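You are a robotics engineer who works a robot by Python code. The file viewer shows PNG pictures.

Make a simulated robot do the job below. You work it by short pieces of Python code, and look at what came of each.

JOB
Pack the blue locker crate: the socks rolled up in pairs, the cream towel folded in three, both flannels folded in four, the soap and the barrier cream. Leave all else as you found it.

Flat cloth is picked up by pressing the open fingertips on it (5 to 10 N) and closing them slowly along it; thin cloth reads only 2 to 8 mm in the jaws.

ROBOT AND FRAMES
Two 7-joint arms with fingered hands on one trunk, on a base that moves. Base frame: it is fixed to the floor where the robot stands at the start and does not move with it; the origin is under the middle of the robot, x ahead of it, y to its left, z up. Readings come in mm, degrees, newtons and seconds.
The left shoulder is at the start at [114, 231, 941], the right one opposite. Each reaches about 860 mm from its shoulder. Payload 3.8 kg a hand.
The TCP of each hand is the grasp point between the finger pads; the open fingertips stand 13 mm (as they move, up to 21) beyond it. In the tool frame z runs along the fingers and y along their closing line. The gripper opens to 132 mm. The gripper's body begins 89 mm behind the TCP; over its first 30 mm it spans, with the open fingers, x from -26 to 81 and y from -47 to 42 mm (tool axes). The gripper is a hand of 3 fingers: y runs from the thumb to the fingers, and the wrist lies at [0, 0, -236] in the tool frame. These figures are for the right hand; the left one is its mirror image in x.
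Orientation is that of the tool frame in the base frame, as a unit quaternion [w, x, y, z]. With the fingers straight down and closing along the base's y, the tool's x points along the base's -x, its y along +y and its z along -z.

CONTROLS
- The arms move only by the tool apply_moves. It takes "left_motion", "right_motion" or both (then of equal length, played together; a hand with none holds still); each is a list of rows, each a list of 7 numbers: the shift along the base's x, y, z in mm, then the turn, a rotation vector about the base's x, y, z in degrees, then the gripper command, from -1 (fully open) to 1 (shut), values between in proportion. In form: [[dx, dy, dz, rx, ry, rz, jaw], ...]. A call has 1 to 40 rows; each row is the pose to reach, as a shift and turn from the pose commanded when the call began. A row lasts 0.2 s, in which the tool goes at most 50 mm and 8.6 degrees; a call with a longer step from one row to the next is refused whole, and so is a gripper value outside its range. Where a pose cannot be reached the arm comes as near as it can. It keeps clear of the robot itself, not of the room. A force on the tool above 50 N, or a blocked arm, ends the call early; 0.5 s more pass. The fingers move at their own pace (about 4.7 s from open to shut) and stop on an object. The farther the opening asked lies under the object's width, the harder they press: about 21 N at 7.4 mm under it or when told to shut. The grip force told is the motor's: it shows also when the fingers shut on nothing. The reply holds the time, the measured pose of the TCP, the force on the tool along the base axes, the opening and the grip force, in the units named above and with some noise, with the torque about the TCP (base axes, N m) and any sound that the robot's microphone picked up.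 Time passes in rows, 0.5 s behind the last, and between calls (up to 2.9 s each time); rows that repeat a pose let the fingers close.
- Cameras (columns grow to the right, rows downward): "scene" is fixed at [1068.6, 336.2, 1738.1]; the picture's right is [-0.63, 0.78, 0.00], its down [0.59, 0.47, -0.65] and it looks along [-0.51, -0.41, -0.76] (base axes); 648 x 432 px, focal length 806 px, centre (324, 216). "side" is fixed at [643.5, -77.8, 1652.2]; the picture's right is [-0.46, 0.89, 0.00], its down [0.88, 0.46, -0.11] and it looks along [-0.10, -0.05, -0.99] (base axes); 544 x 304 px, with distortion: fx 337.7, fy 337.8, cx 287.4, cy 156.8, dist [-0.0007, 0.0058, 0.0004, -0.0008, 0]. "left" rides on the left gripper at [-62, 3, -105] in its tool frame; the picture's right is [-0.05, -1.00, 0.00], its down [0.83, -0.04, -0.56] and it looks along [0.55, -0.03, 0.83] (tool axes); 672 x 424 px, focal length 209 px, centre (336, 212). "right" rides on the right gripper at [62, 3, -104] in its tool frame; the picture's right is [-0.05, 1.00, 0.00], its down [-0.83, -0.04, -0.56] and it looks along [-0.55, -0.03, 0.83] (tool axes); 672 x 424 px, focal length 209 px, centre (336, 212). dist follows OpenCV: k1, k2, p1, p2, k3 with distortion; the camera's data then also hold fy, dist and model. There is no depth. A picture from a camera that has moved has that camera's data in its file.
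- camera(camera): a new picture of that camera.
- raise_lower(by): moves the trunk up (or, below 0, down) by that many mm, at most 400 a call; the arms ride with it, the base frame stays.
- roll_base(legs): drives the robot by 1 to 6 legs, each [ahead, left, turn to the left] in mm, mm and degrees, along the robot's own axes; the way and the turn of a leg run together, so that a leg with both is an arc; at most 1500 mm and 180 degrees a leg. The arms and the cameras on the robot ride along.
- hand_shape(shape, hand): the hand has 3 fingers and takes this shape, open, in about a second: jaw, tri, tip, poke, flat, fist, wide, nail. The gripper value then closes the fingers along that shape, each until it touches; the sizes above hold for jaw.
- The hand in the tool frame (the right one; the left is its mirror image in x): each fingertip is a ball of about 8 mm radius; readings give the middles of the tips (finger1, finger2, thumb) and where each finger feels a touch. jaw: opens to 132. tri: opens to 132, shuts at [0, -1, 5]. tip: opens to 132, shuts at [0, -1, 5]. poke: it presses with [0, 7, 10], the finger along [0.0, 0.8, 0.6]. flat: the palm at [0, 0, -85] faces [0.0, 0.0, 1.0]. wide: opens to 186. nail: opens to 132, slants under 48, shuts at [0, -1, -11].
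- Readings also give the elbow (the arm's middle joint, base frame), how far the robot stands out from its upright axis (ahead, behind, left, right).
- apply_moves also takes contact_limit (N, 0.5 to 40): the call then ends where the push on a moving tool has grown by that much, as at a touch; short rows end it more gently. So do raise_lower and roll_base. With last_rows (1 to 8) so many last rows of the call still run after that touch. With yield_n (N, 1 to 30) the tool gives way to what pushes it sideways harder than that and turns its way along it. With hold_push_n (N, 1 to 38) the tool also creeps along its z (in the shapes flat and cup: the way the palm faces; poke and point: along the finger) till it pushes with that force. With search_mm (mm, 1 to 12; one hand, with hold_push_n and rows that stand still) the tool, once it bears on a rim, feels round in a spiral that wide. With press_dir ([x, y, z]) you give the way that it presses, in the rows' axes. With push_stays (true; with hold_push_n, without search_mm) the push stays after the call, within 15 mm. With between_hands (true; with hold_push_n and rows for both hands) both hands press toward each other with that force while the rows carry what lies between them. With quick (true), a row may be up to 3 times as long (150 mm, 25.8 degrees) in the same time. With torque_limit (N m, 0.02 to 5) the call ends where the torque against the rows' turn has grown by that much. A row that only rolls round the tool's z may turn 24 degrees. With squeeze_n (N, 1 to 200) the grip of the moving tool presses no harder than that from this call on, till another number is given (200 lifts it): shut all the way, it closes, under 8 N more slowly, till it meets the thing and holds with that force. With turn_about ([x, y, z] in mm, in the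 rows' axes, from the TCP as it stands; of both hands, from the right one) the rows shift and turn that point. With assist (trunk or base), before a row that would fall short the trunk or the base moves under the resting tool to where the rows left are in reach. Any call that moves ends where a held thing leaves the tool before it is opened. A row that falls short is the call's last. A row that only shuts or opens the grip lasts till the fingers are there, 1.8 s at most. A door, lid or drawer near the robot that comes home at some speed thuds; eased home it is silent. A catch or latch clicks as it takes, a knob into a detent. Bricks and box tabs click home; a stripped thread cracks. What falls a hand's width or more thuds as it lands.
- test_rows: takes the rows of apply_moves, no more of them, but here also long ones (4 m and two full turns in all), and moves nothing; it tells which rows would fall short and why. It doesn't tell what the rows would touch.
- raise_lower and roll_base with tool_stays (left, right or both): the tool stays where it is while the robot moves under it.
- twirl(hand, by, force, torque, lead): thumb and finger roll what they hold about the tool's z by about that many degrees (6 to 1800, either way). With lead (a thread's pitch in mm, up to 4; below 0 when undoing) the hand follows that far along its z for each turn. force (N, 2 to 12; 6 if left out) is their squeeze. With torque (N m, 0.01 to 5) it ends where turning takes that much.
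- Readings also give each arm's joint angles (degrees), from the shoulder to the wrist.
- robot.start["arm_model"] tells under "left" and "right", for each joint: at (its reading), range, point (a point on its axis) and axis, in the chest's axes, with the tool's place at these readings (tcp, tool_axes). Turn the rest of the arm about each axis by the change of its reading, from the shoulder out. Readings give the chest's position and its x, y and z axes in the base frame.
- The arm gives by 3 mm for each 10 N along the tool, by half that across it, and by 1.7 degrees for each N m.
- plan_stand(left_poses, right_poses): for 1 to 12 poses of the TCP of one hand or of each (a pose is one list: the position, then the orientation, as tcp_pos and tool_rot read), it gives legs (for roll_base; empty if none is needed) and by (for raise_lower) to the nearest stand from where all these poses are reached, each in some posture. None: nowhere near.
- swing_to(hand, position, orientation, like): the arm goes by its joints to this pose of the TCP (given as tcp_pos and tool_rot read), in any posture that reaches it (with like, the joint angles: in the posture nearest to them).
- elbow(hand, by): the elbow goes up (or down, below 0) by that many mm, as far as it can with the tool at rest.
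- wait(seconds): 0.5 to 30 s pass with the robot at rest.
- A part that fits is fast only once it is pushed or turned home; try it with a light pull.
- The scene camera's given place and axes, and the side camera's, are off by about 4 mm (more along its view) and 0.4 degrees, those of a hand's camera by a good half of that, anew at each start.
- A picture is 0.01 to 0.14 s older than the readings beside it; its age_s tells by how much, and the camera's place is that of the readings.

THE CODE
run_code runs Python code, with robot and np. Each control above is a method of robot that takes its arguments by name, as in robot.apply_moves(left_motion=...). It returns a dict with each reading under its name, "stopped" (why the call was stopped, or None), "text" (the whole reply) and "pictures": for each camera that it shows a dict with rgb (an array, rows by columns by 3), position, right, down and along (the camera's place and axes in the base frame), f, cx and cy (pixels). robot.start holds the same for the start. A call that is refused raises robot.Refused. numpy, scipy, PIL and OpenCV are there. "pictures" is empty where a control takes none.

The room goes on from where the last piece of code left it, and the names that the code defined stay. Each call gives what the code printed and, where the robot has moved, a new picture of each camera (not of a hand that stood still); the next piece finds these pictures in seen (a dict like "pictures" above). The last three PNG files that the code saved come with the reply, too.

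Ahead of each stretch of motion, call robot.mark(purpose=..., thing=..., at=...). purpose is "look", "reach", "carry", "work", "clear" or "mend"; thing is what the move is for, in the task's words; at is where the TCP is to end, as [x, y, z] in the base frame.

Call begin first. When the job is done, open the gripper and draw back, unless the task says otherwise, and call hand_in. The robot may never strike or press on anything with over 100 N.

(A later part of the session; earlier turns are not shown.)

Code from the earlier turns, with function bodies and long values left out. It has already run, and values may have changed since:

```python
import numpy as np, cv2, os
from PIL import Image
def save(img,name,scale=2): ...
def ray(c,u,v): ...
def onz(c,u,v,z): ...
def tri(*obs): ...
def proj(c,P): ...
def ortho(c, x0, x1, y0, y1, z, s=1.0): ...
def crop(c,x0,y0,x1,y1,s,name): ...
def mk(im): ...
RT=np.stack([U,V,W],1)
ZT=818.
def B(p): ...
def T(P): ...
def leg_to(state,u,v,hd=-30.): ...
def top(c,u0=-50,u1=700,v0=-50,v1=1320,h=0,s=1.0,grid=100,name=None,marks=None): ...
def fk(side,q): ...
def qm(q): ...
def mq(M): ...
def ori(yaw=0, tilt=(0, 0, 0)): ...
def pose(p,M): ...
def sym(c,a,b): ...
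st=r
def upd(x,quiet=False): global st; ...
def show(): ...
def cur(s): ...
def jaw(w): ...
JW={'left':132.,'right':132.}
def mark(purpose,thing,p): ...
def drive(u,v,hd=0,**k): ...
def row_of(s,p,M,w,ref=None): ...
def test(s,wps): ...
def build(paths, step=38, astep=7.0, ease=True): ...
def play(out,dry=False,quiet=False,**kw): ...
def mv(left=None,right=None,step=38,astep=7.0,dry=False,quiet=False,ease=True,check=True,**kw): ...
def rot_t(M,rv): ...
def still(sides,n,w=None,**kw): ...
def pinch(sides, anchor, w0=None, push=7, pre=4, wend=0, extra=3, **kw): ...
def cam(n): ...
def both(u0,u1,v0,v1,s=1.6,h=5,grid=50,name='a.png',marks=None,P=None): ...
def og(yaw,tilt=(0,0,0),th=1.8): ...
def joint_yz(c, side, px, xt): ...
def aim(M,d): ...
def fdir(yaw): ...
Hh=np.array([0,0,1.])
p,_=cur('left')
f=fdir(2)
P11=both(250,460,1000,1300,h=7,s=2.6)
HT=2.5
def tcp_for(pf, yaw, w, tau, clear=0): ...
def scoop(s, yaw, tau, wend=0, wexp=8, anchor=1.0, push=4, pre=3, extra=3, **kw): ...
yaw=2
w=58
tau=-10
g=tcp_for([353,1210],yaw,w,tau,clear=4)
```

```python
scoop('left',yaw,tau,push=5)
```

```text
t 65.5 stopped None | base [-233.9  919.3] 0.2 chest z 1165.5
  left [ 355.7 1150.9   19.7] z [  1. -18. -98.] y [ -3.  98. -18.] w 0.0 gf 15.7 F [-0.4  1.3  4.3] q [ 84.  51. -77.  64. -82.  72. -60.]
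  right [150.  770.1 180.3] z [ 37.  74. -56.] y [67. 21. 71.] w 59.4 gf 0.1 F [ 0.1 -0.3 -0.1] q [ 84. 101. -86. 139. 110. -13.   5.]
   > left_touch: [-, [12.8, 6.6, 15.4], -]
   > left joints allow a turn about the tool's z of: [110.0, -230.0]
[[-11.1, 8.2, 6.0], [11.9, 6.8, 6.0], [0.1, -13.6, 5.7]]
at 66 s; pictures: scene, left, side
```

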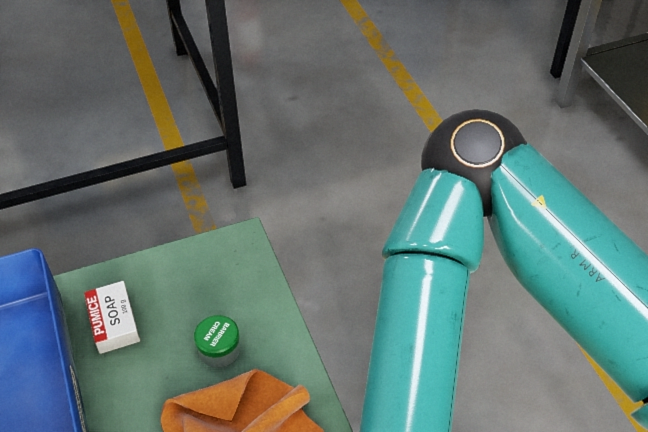

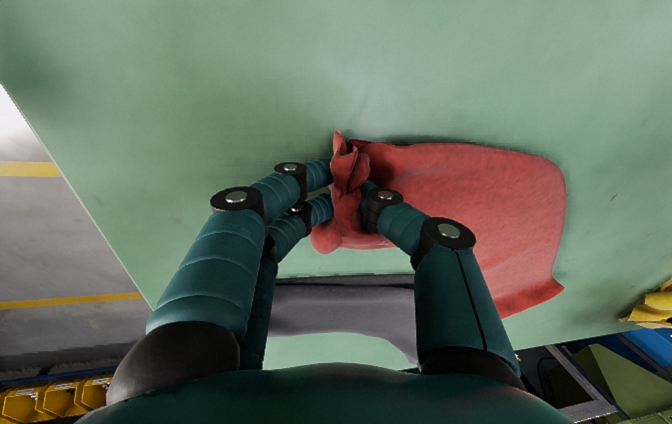

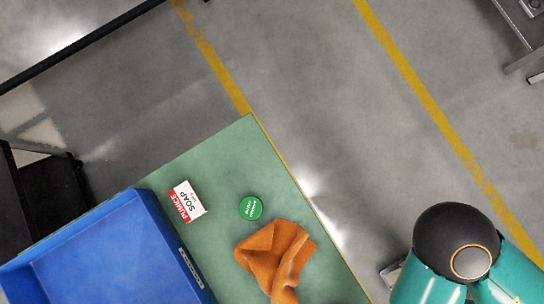

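```python
def turn(s,yaw,d,hmax,hend,tau=45,yaw1=None,side=0):
    p,_=cur(s); yaw1=yaw if yaw1 is None else yaw1; ym=(yaw+yaw1)/2; f=fdir(ym); p0=p*[1,1,0]; lat=np.cross(Hh,f)*side
    return mv(**{s:[(p0+f*d*0.12+Hh*(p[2]+(hmax-p[2])*0.7),og(yaw,th=2)),(p0+f*d*0.55+lat*.5+Hh*hmax,og(ym,th=tau*0.55)),(p0+f*d+lat+Hh*hend,og(yaw1,th=tau))]},step=16,astep=7.5)
mark('work','the red socks (roll)',[357,1105,26])
turn('left',2,46,42,26)
```

```text
9 rows: every row is in reach
t 68.0 stopped None | base [-233.9  919.4] 0.2 chest z 1165.6
  left [ 356.5 1104.7   24.6] z [ -2.  71. -71.] y [-3. 71. 71.] w 0.0 gf 21.2 F [-0.5  0.4  1.2] q [  95.    6. -102.   22. -104.   98.  -51.]
  right [150.3 770.  180.4] z [ 37.  74. -56.] y [67. 21. 71.] w 59.4 gf 0.1 F [ 0.  -0.1  0. ] q [ 84. 101. -86. 139. 110. -13.   5.]
   > left joints allow a turn about the tool's z of: [120.0, -230.0]
at 68 s; pictures: scene, left, side
```

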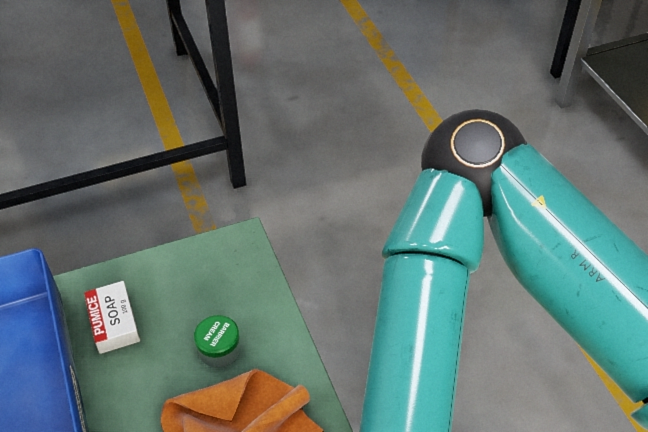

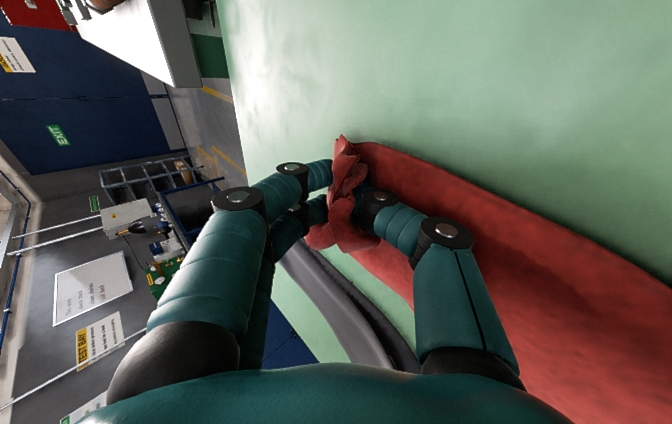

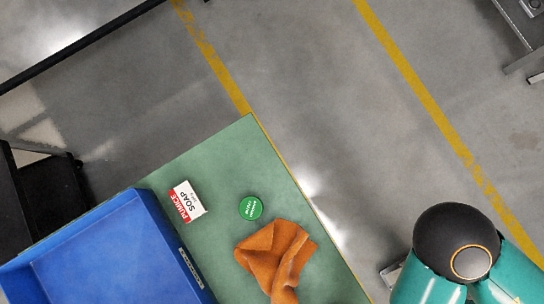

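```python
P13=both(150,460,900,1250,h=7,s=2.2)
crop(P13['left'],270,110,450,280,6,'b.png');crop(P13['right'],250,20,440,180,6,'c.png')
```

```text
at 68 s; pictures: a.png, b.png, c.png
```

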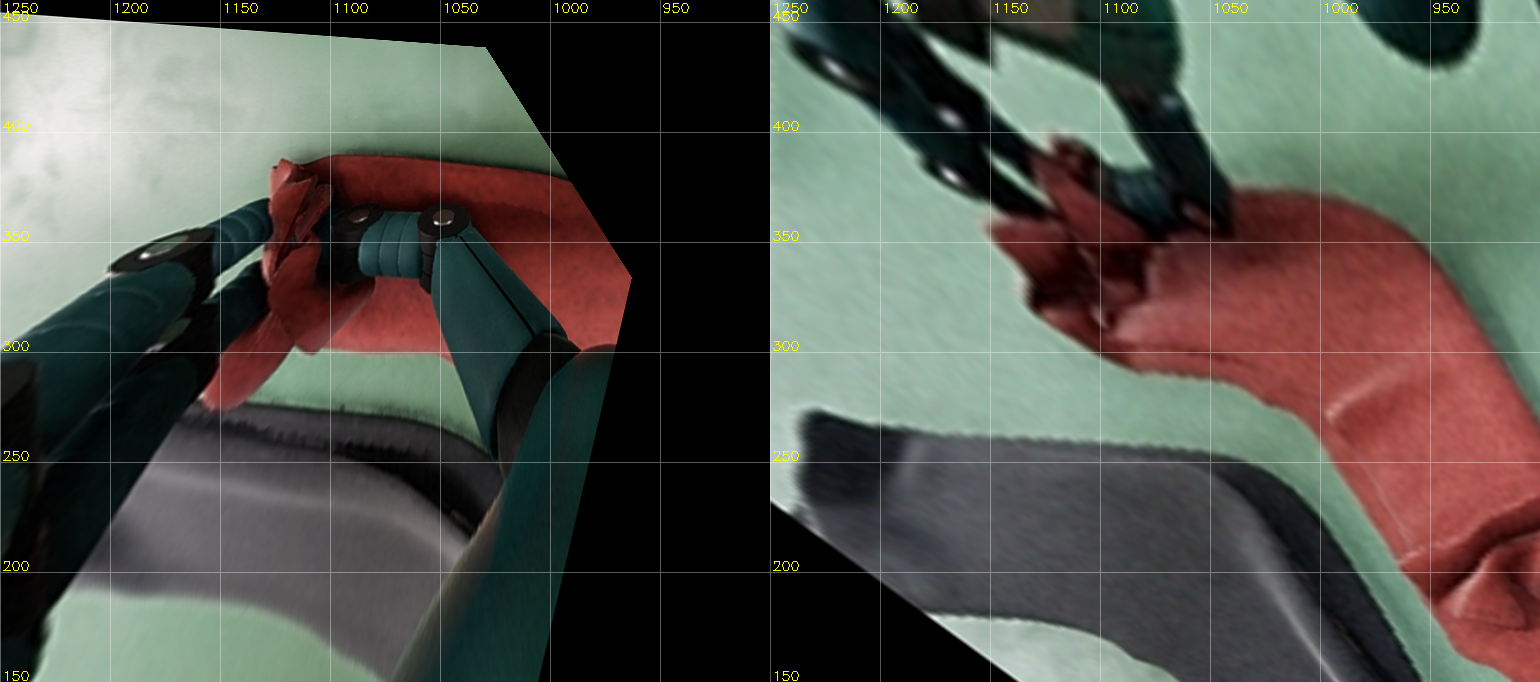

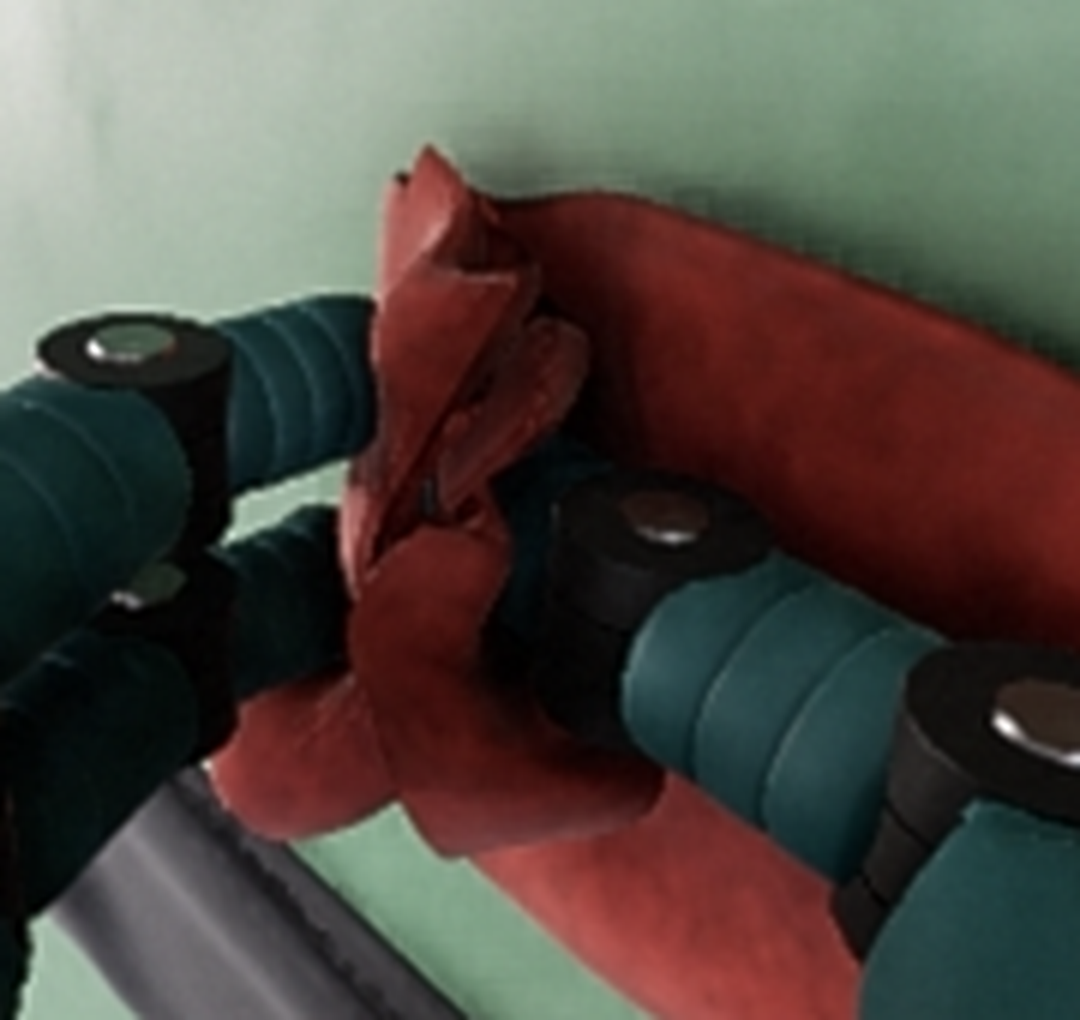

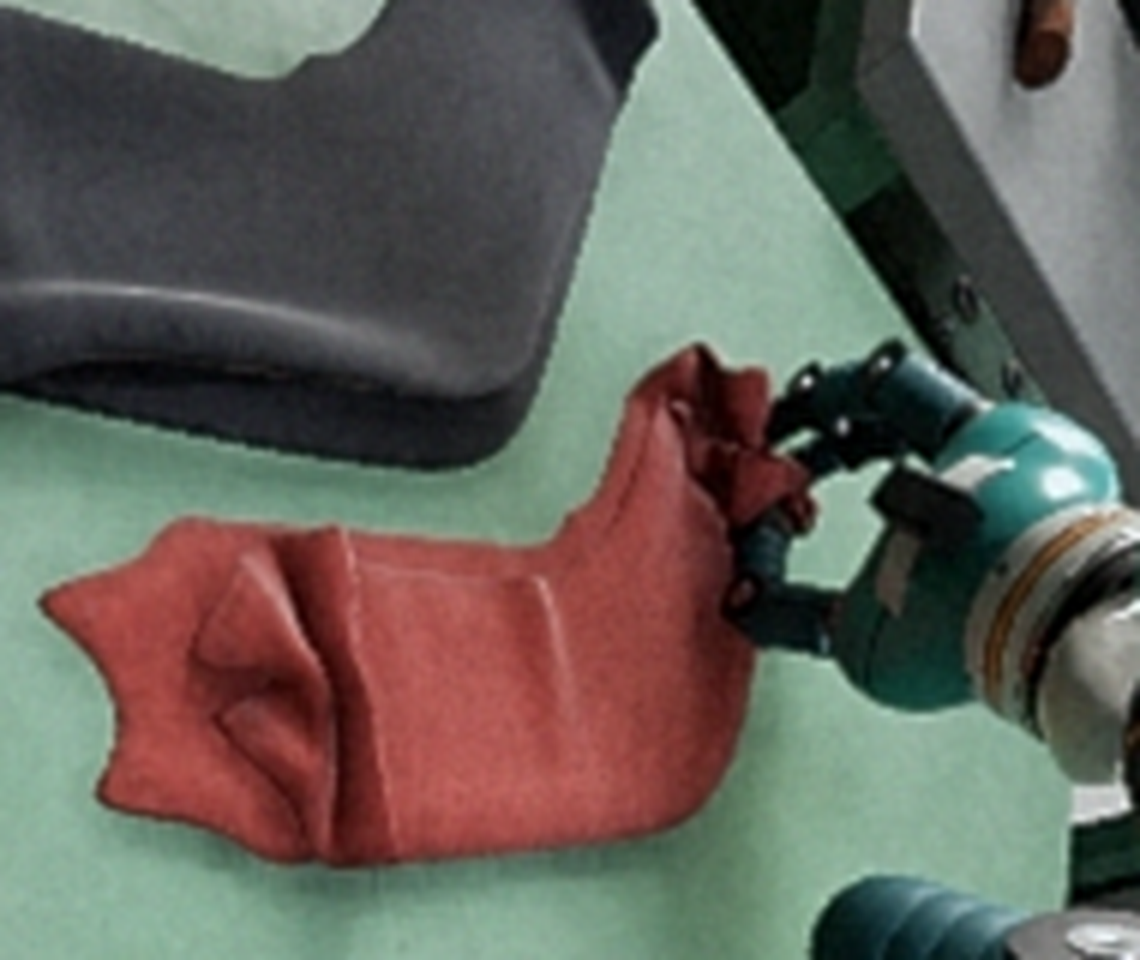

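```python
def release(s,yaw,tau,w,then,fw=0):
    p,_=cur(s); f=fdir(yaw); t=np.radians(tau); dw=(w-4)/2
    q=p+f*(dw*np.cos(t)+fw)+Hh*dw*np.sin(t)
    n=w/5.6
    return mv(**{s:[(q,None,w,np.linalg.norm(q-p)/n)]+then},ease=False,astep=7.5)
p,_=cur('left'); f=fdir(2)
mv(left=[(p+f*18+Hh*5,)],step=9,quiet=True,check=False)
release('left',2,45,48,[([356,1075,85],og(2,th=20),56,20),([355,1100,80],og(2,th=-10),56,20)])
P14=both(250,460,950,1250,h=12,s=2.6)
```

```text
16 rows: left hand would fall short: row 3, 4, 5, 6, 7, 8 (row 3: the arm is stretched; short by 3.0 mm and 0.0 degrees; another posture of the arm reaches the last pose; with assist the robot looks for a place from which the rows are in reach)
Traceback (most recent call last):
  File "code37", line 9, in <module>
    release('left',2,45,48,[([356,1075,85],og(2,th=20),56,20),([355,1100,80],og(2,th=-10),56,20)])
    ~~~~~~~^^^^^^^^^^^^^^^^^^^^^^^^^^^^^^^^^^^^^^^^^^^^^^^^^^^^^^^^^^^^^^^^^^^^^^^^^^^^^^^^^^^^^^^
  File "code37", line 6, in release
    return mv(**{s:[(q,None,w,np.linalg.norm(q-p)/n)]+then},ease=False,astep=7.5)
  File "code14", line 53, in mv
    if check and not play(out,dry=True): raise RuntimeError('short')
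                                         ^^^^^^^^^^^^^^^^^^^^^^^^^^^
RuntimeError: short
at 69 s; pictures: scene, left, side
```

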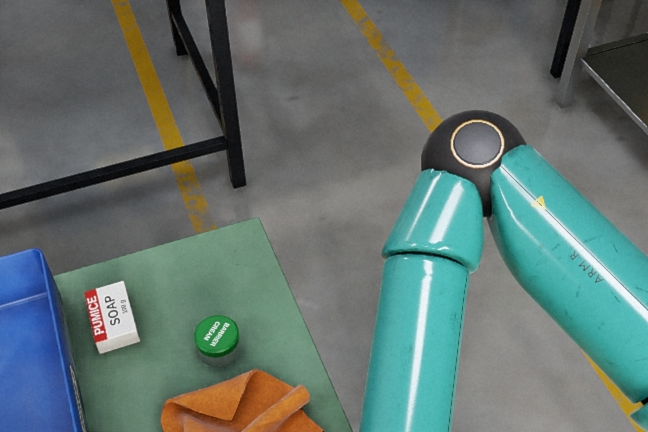

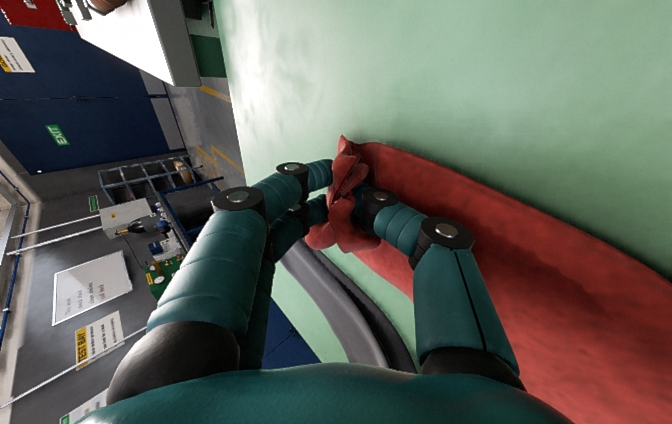

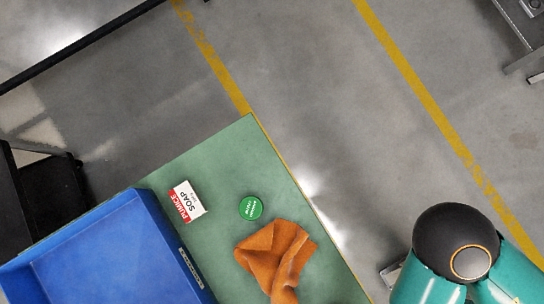

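```python
def ogl(yaw,tau,lean=0):
    # lean>0: wrist leans toward +tool x (toward the robot for the left hand at yaw 0)
    return rot_t(og(yaw,th=tau),fdir(yaw)*lean)
print((RT.T@ogl(0,0,10))[:,2])
def release(s,yaw,tau,w,then,fw=0,M=None):
    p,_=cur(s); f=fdir(yaw); t=np.radians(tau); dw=(w-4)/2
    q=p+f*(dw*np.cos(t)+fw)+Hh*dw*np.sin(t)
    n=w/5.6
    return mv(**{s:[(q,M,w,np.linalg.norm(q-p)/n)]+then},ease=False,astep=7.5)
show()
release('left',2,45,48,[([356,1075,85],ogl(2,20,5),56,20),([355,1100,80],og(2,th=-10),56,20)],M=ogl(2,45,9))
P14=both(250,460,950,1250,h=12,s=2.6)
```

```text
[ 0.2  0.  -1. ]
t 69.0 stopped None | base [-233.9  919.4] 0.2 chest z 1164.6
  left [ 356.8 1092.1   27.7] z [ -3.  70. -71.] y [-3. 71. 71.] w 0.0 gf 20.6 F [-0.4  0.   0.1] q [  95.   -1. -102.    9. -104.   97.  -57.]
  right [150.4 770.2 180.3] z [ 37.  74. -56.] y [67. 21. 71.] w 59.4 gf 0.0 F [ 0.1 -0.2  0.1] q [ 84. 101. -86. 139. 110. -13.   5.]
   > left hand out of reach, approached as far as the arm can: row 3 (row 3: the arm is stretched; short by 5.0 mm and 0.0 degrees)
   > left joints allow a turn about the tool's z of: [120.0, -230.0]
17 rows: every row is in reach
t 72.8 stopped None | base [-233.9  919.4] 0.2 chest z 1164.7
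  left [ 354.2 1099.3   80.4] z [  1. -17. -98.] y [ -4.  98. -17.] w 56.0 gf 0.1 F [-0.3 -0.1 -0.2] q [ 90.  49. -75.  68. -82.  78. -51.]
  right [150.3 770.1 180.5] z [ 37.  74. -56.] y [67. 21. 71.] w 59.4 gf 0.0 F [ 0.4 -0.5  0.2] q [ 84. 101. -86. 139. 110. -13.   5.]
   > left joints allow a turn about the tool's z of: [120.0, -220.0]
at 73 s; pictures: scene, left, side, a.png
```

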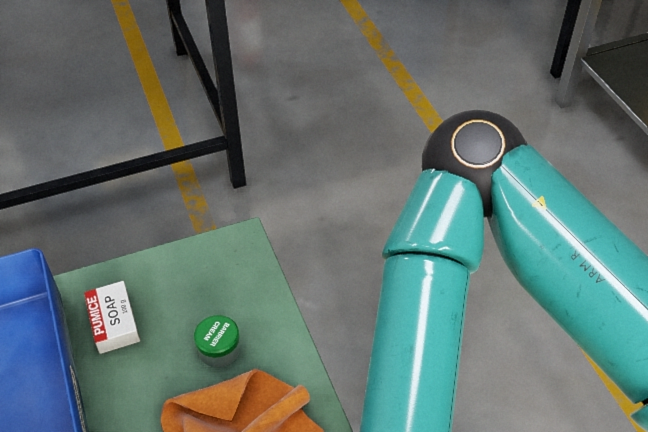

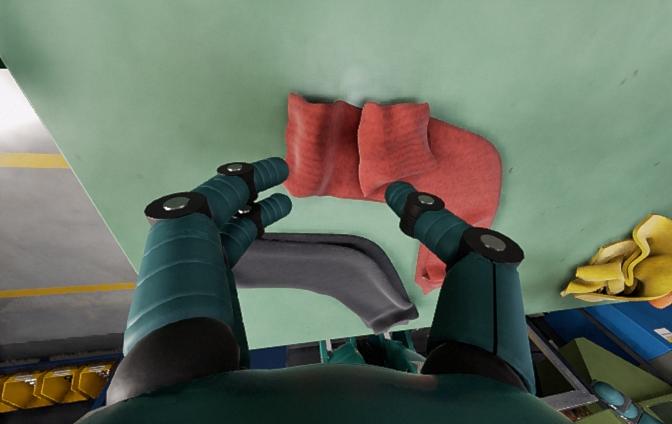

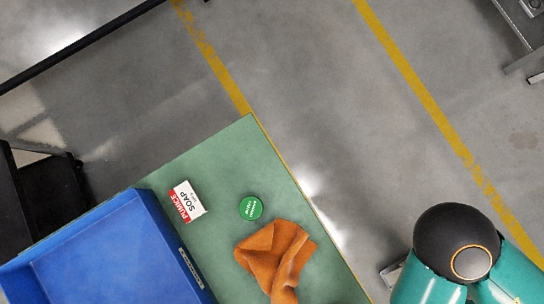

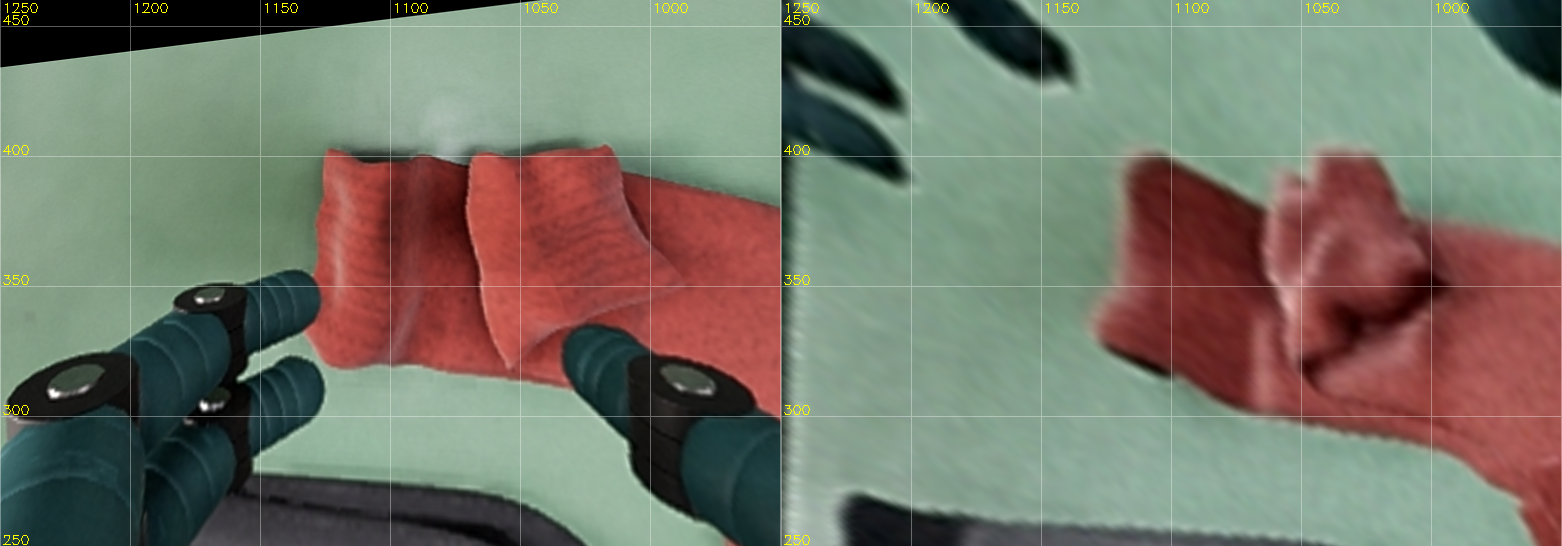

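```python
crop(P14['left'],260,70,470,230,6,'b.png');crop(P14['right'],250,20,440,180,6,'c.png')
```

```text
at 73 s; pictures: b.png, c.png
```

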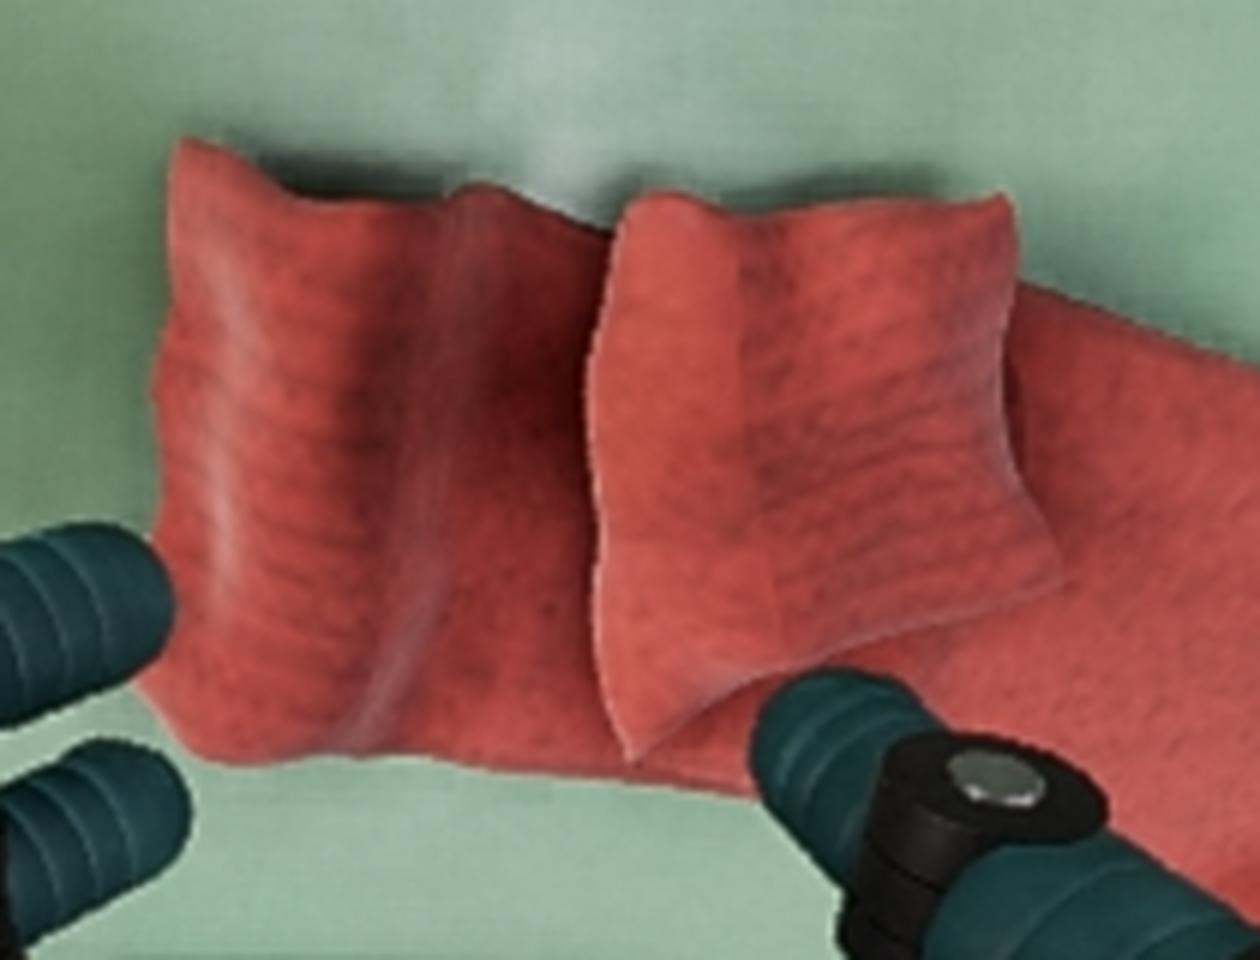

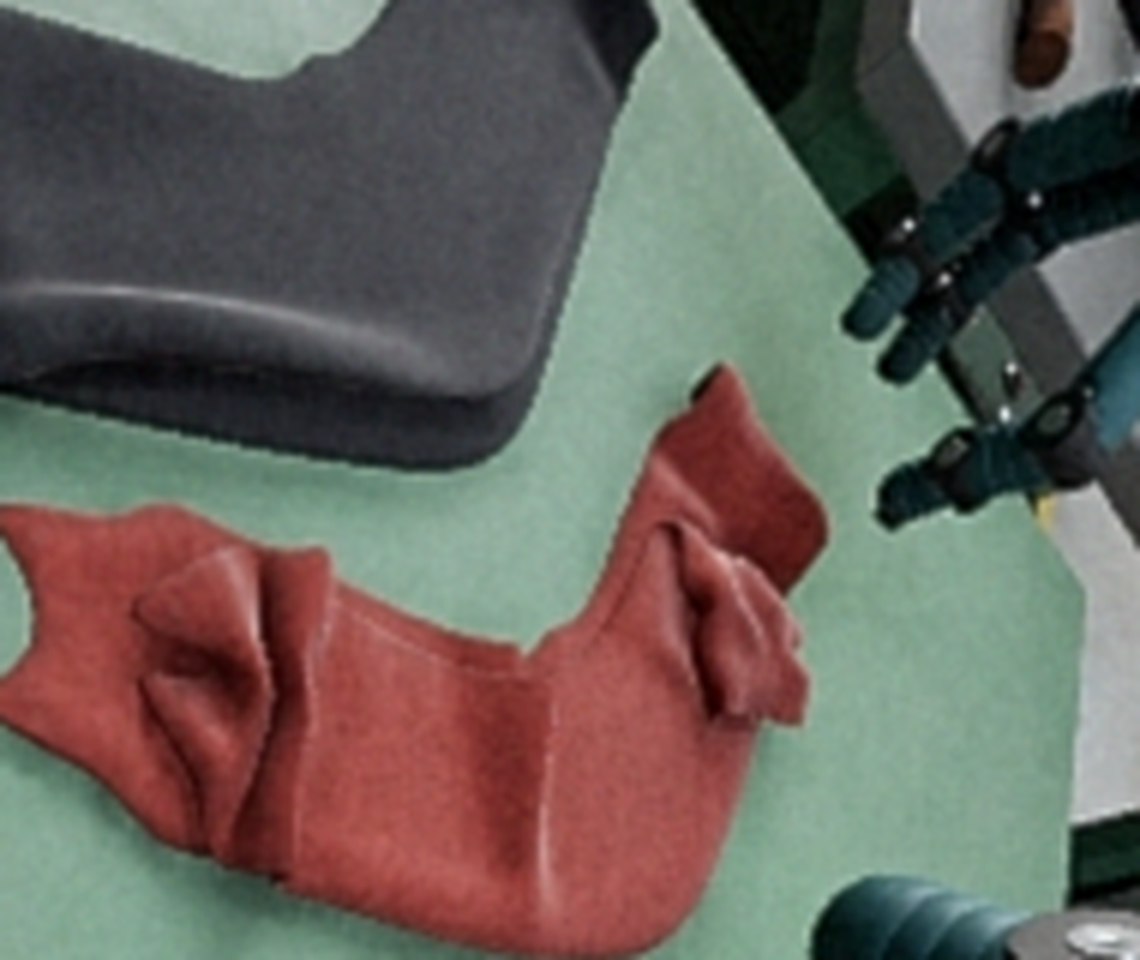

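```python
def t2(P,a,b):
    X,e=tri((P['left'],*a),(P['right'],*b)); return T(X),e
print(t2(P14,(291,93),(387.5,108.3)),t2(P14,(427,102),(384,140)),t2(P14,(436,166),(369,139)))
for px in [(291,93),(284,185),(285,135),(339,101),(358,140),(367,103),(366,196)]:
    print(px,[T(onz(P14['left'],*px,ZT+h))[:2] for h in (5,20,35)])
both(100,460,800,1200,h=7,s=2,P=P14);
```

```text
(array([ 405.2, 1120.3,    6. ]), [4.1, 4.1]) (array([ 402.6, 1020.4,   14.8]), [2.6, 2.6]) (array([351.4, 992. ,  15.7]), [1.9, 1.9])
(291, 93) [array([ 402.1, 1123.1]), array([ 403.2, 1123.1]), array([ 404.4, 1123. ])]
(284, 185) [array([ 327.3, 1131.7]), array([ 334.7, 1130.9]), array([ 342.1, 1130.1])]
(285, 135) [array([ 372. , 1128.8]), array([ 375.7, 1128.2]), array([ 379.3, 1127.7])]
(339, 101) [array([ 399.4, 1086.8]), array([ 400.8, 1089.8]), array([ 402.2, 1092.8])]
(358, 140) [array([ 370.6, 1067.1]), array([ 374.4, 1071.8]), array([ 378.2, 1076.4])]
(367, 103) [array([ 399.6, 1064.1]), array([ 401., 1069.]), array([ 402.3, 1073.8])]
(366, 196) [array([ 314.9, 1050.1]), array([ 323.4, 1056.2]), array([ 331.8, 1062.3])]
at 73 s; pictures: a.png
```

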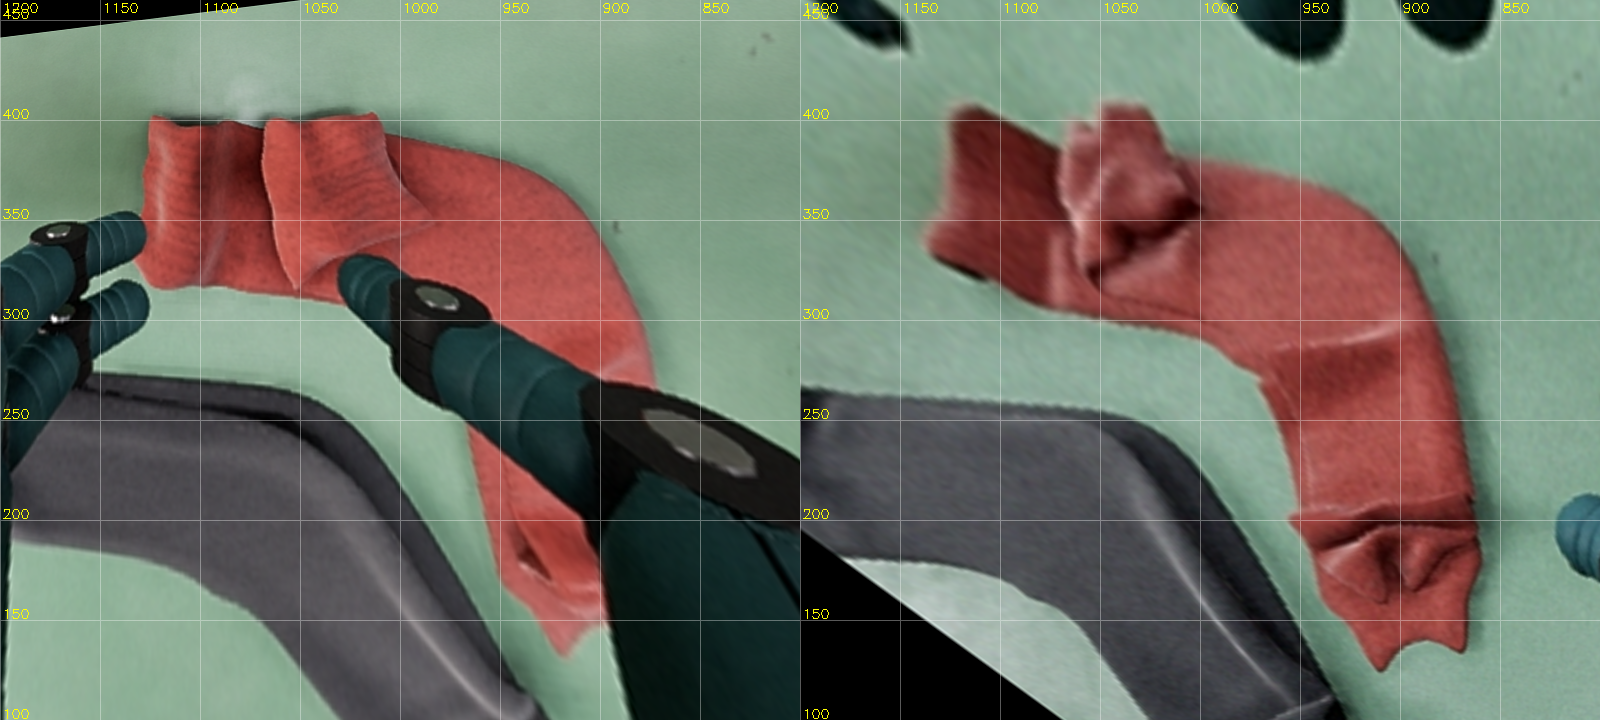

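```python
def tp(pt,yaw,w,dh):
    # pose with the thumb ball over pt (u,v), dh above the finger balls, which stand on the table
    a=w+16; tau=-np.degrees(np.arcsin(min(dh/a,0.62)))+np.degrees(1.2/a); t=np.radians(tau); f=fdir(yaw)
    y=-f*np.cos(t)+Hh*np.sin(t); z=-f*np.sin(t)-Hh*np.cos(t)
    pf=np.array([pt[0],pt[1],HT+8])-f*a*np.cos(t)
    return pf-a/2*y-5*z, og(yaw,th=tau), tau
def scoop2(s,pt,yaw,dh,wexp=6,push=5,pre=3,extra=3,dh1=None,adv=0):
    w=JW[s]; n=int(np.ceil((w-wexp)/5.6)); p0,M0,_=tp(pt,yaw,w,dh); rows=[[0,0,0,0,0,0,jaw(w)]]*pre
    dh1=dh if dh1 is None else dh1
    for i in range(1,n+extra+1):
        wi=max(w-5.6*i,wexp); k=(w-wi)/(w-wexp)
        p,M,_=tp(np.array([pt[0],pt[1],0])+fdir(yaw)*adv*k,yaw,wi,dh+(dh1-dh)*k); rows.append(row_of(s,p,M,0,ref=(p0,M0)))
    JW[s]=0
    x=upd(robot.apply_moves(**{s+'_motion':rows},hold_push_n=push,press_dir=[0,0,-1])); print(st[s+'_fingertips']); return x
mark('work','the red socks (roll)',[358,1052,22])
yaw=-6; pt=[356,1041]; w=82
g,M,tau=tp(pt,yaw,w,9); print(g,tau)
mv(left=[(g+Hh*30,M,w,10),(g+Hh*4,M,w,13)],quiet=True)
scoop2('left',pt,yaw,9)
```

```text
[ 361.1 1090.    19.4] -4.567700946856311
7 rows: every row is in reach
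t 79.0 stopped None | base [-234.   919.3] 0.2 chest z 1164.7
  left [ 358.1 1053.    21.1] z [ -3. -35. -94.] y [ 10.  93. -35.] w 0.0 gf 2.0 F [-0.   0.2  2.5] q [ 83.  42. -70.  59. -78.  72. -67.]
  right [150.2 769.9 180.4] z [ 37.  74. -56.] y [67. 21. 71.] w 59.4 gf 0.1 F [ 0.1 -0.3 -0.1] q [ 84. 101. -86. 139. 110. -13.   5.]
   > left_touch: [[-6.9, 8.8, 16.0], [13.5, 9.9, 15.3], -]
   > left joints allow a turn about the tool's z of: [100.0, -240.0]
[[-11.8, 10.3, 6.9], [11.7, 11.8, 6.0], [-0.2, -13.4, 6.7]]
at 79 s; pictures: scene, left, side
```

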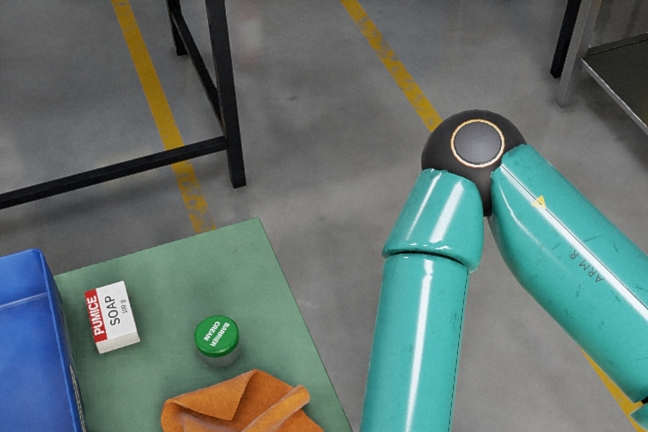

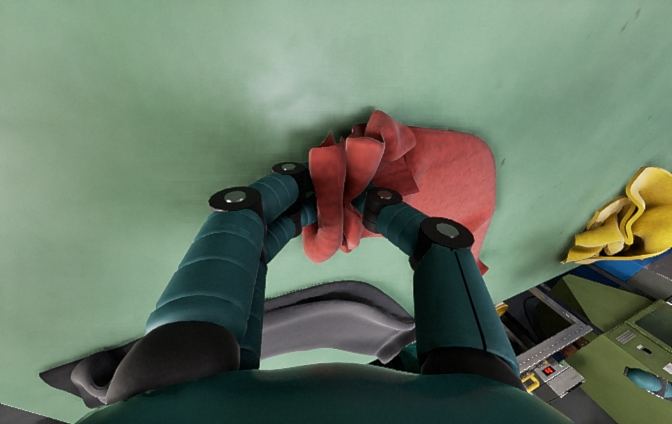

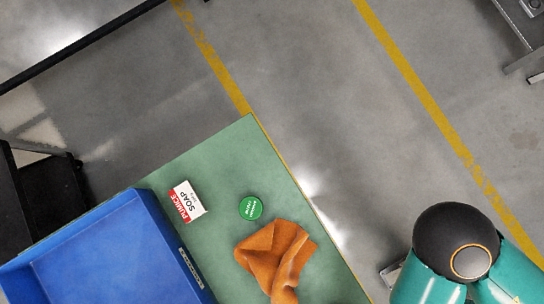

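```python
def snap(tag,box_l=(230,70,480,280),box_r=(220,20,440,200)):
    P={n:cam(n) for n in('left','right')}
    ims=[]
    for n,b in(('left',box_l),('right',box_r)):
        im=Image.fromarray(P[n]['rgb'][b[1]:b[3],b[0]:b[2]]); ims.append(np.array(im.resize((int(im.width*660/im.height),660),Image.LANCZOS)))
    Image.fromarray(np.hstack(ims)).save(tag); return P
mark('work','the red socks (roll)',[340,972,37])
mv(left=[([358,1050,40],og(-6,th=-8),0,9),([353,1018,58],og(-12,th=18),0,16),([340,972,37],og(-24,th=45),0,16)])
print(st['left_fingertips'])
P15=snap('b.png')
```

```text
12 rows: every row is in reach
t 82.3 stopped None | base [-233.9  919.3] 0.2 chest z 1164.7
  left [340.2 972.2  35.1] z [ 28.  65. -71.] y [28. 65. 71.] w 1.2 gf 21.3 F [-0.2  0.2  0. ] q [ 102.    4. -102.   45. -109.   95.  -48.]
  right [150.3 770.1 180.5] z [ 37.  74. -56.] y [67. 21. 71.] w 59.4 gf 0.1 F [ 0.2 -0.2  0. ] q [ 84. 101. -86. 139. 110. -13.   5.]
   > left joints allow a turn about the tool's z of: [120.0, -230.0]
[[-12.1, 9.6, 5.7], [12.0, 10.2, 6.8], [-0.4, -11.3, 4.0]]
at 82 s; pictures: scene, left, side, b.png
```

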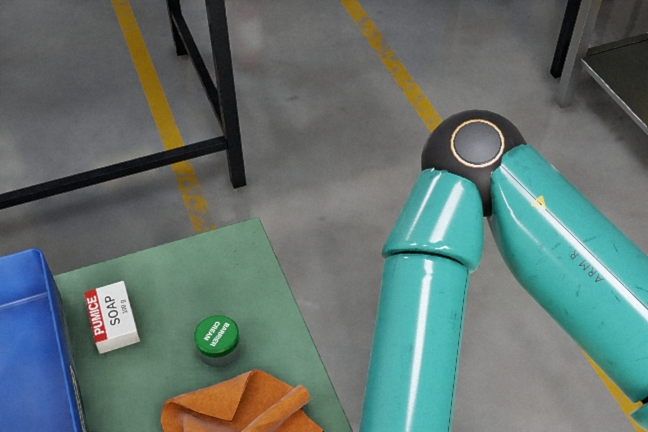

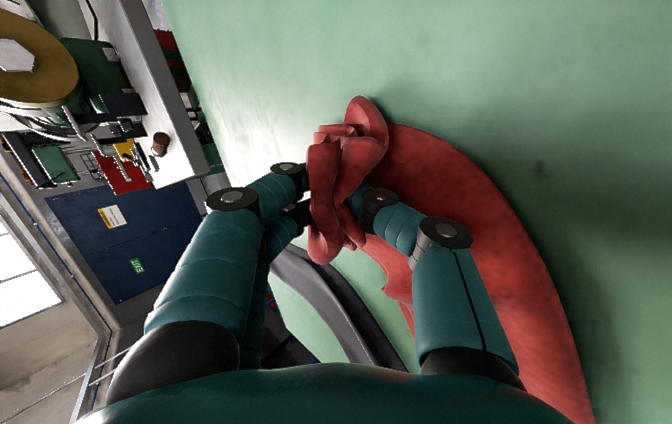

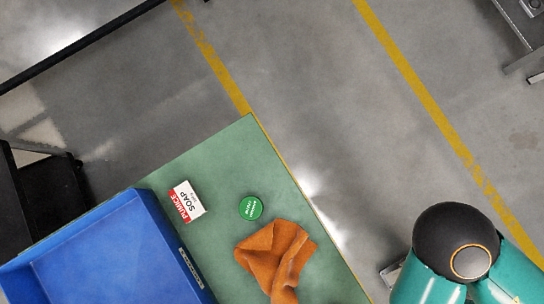

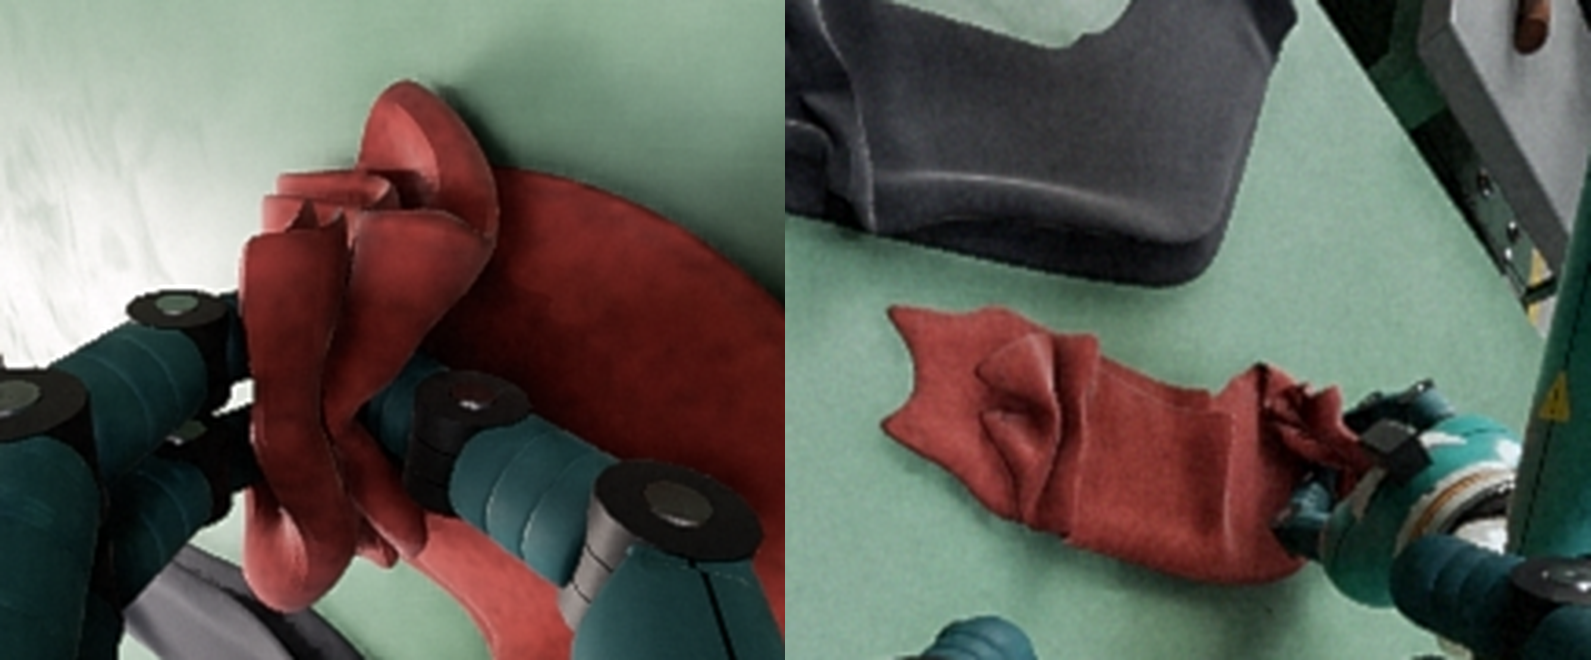

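```python
release('left',-24,45,46,[([325,945,95],og(-30,th=18),56,20),([335,965,90],og(-35,th=-5),56,20)],fw=10)
P16=snap('b.png'); both(150,460,850,1150,h=15,s=2.6,P=P16);
```

```text
16 rows: every row is in reach
t 86.1 stopped None | base [-234.   919.3] 0.2 chest z 1164.7
  left [334.7 965.1  90.2] z [  -5.   -7. -100.] y [57. 81. -9.] w 55.7 gf 0.0 F [-0.4  0.1 -0.2] q [ 98.  30. -77.  60. -84.  84. -76.]
  right [150.3 769.8 180.4] z [ 37.  74. -56.] y [67. 21. 71.] w 59.4 gf 0.0 F [0. 0. 0.] q [ 84. 101. -86. 139. 110. -13.   5.]
   > left joints allow a turn about the tool's z of: [90.0, -250.0]
at 86 s; pictures: scene, left, side, b.png, a.png
```

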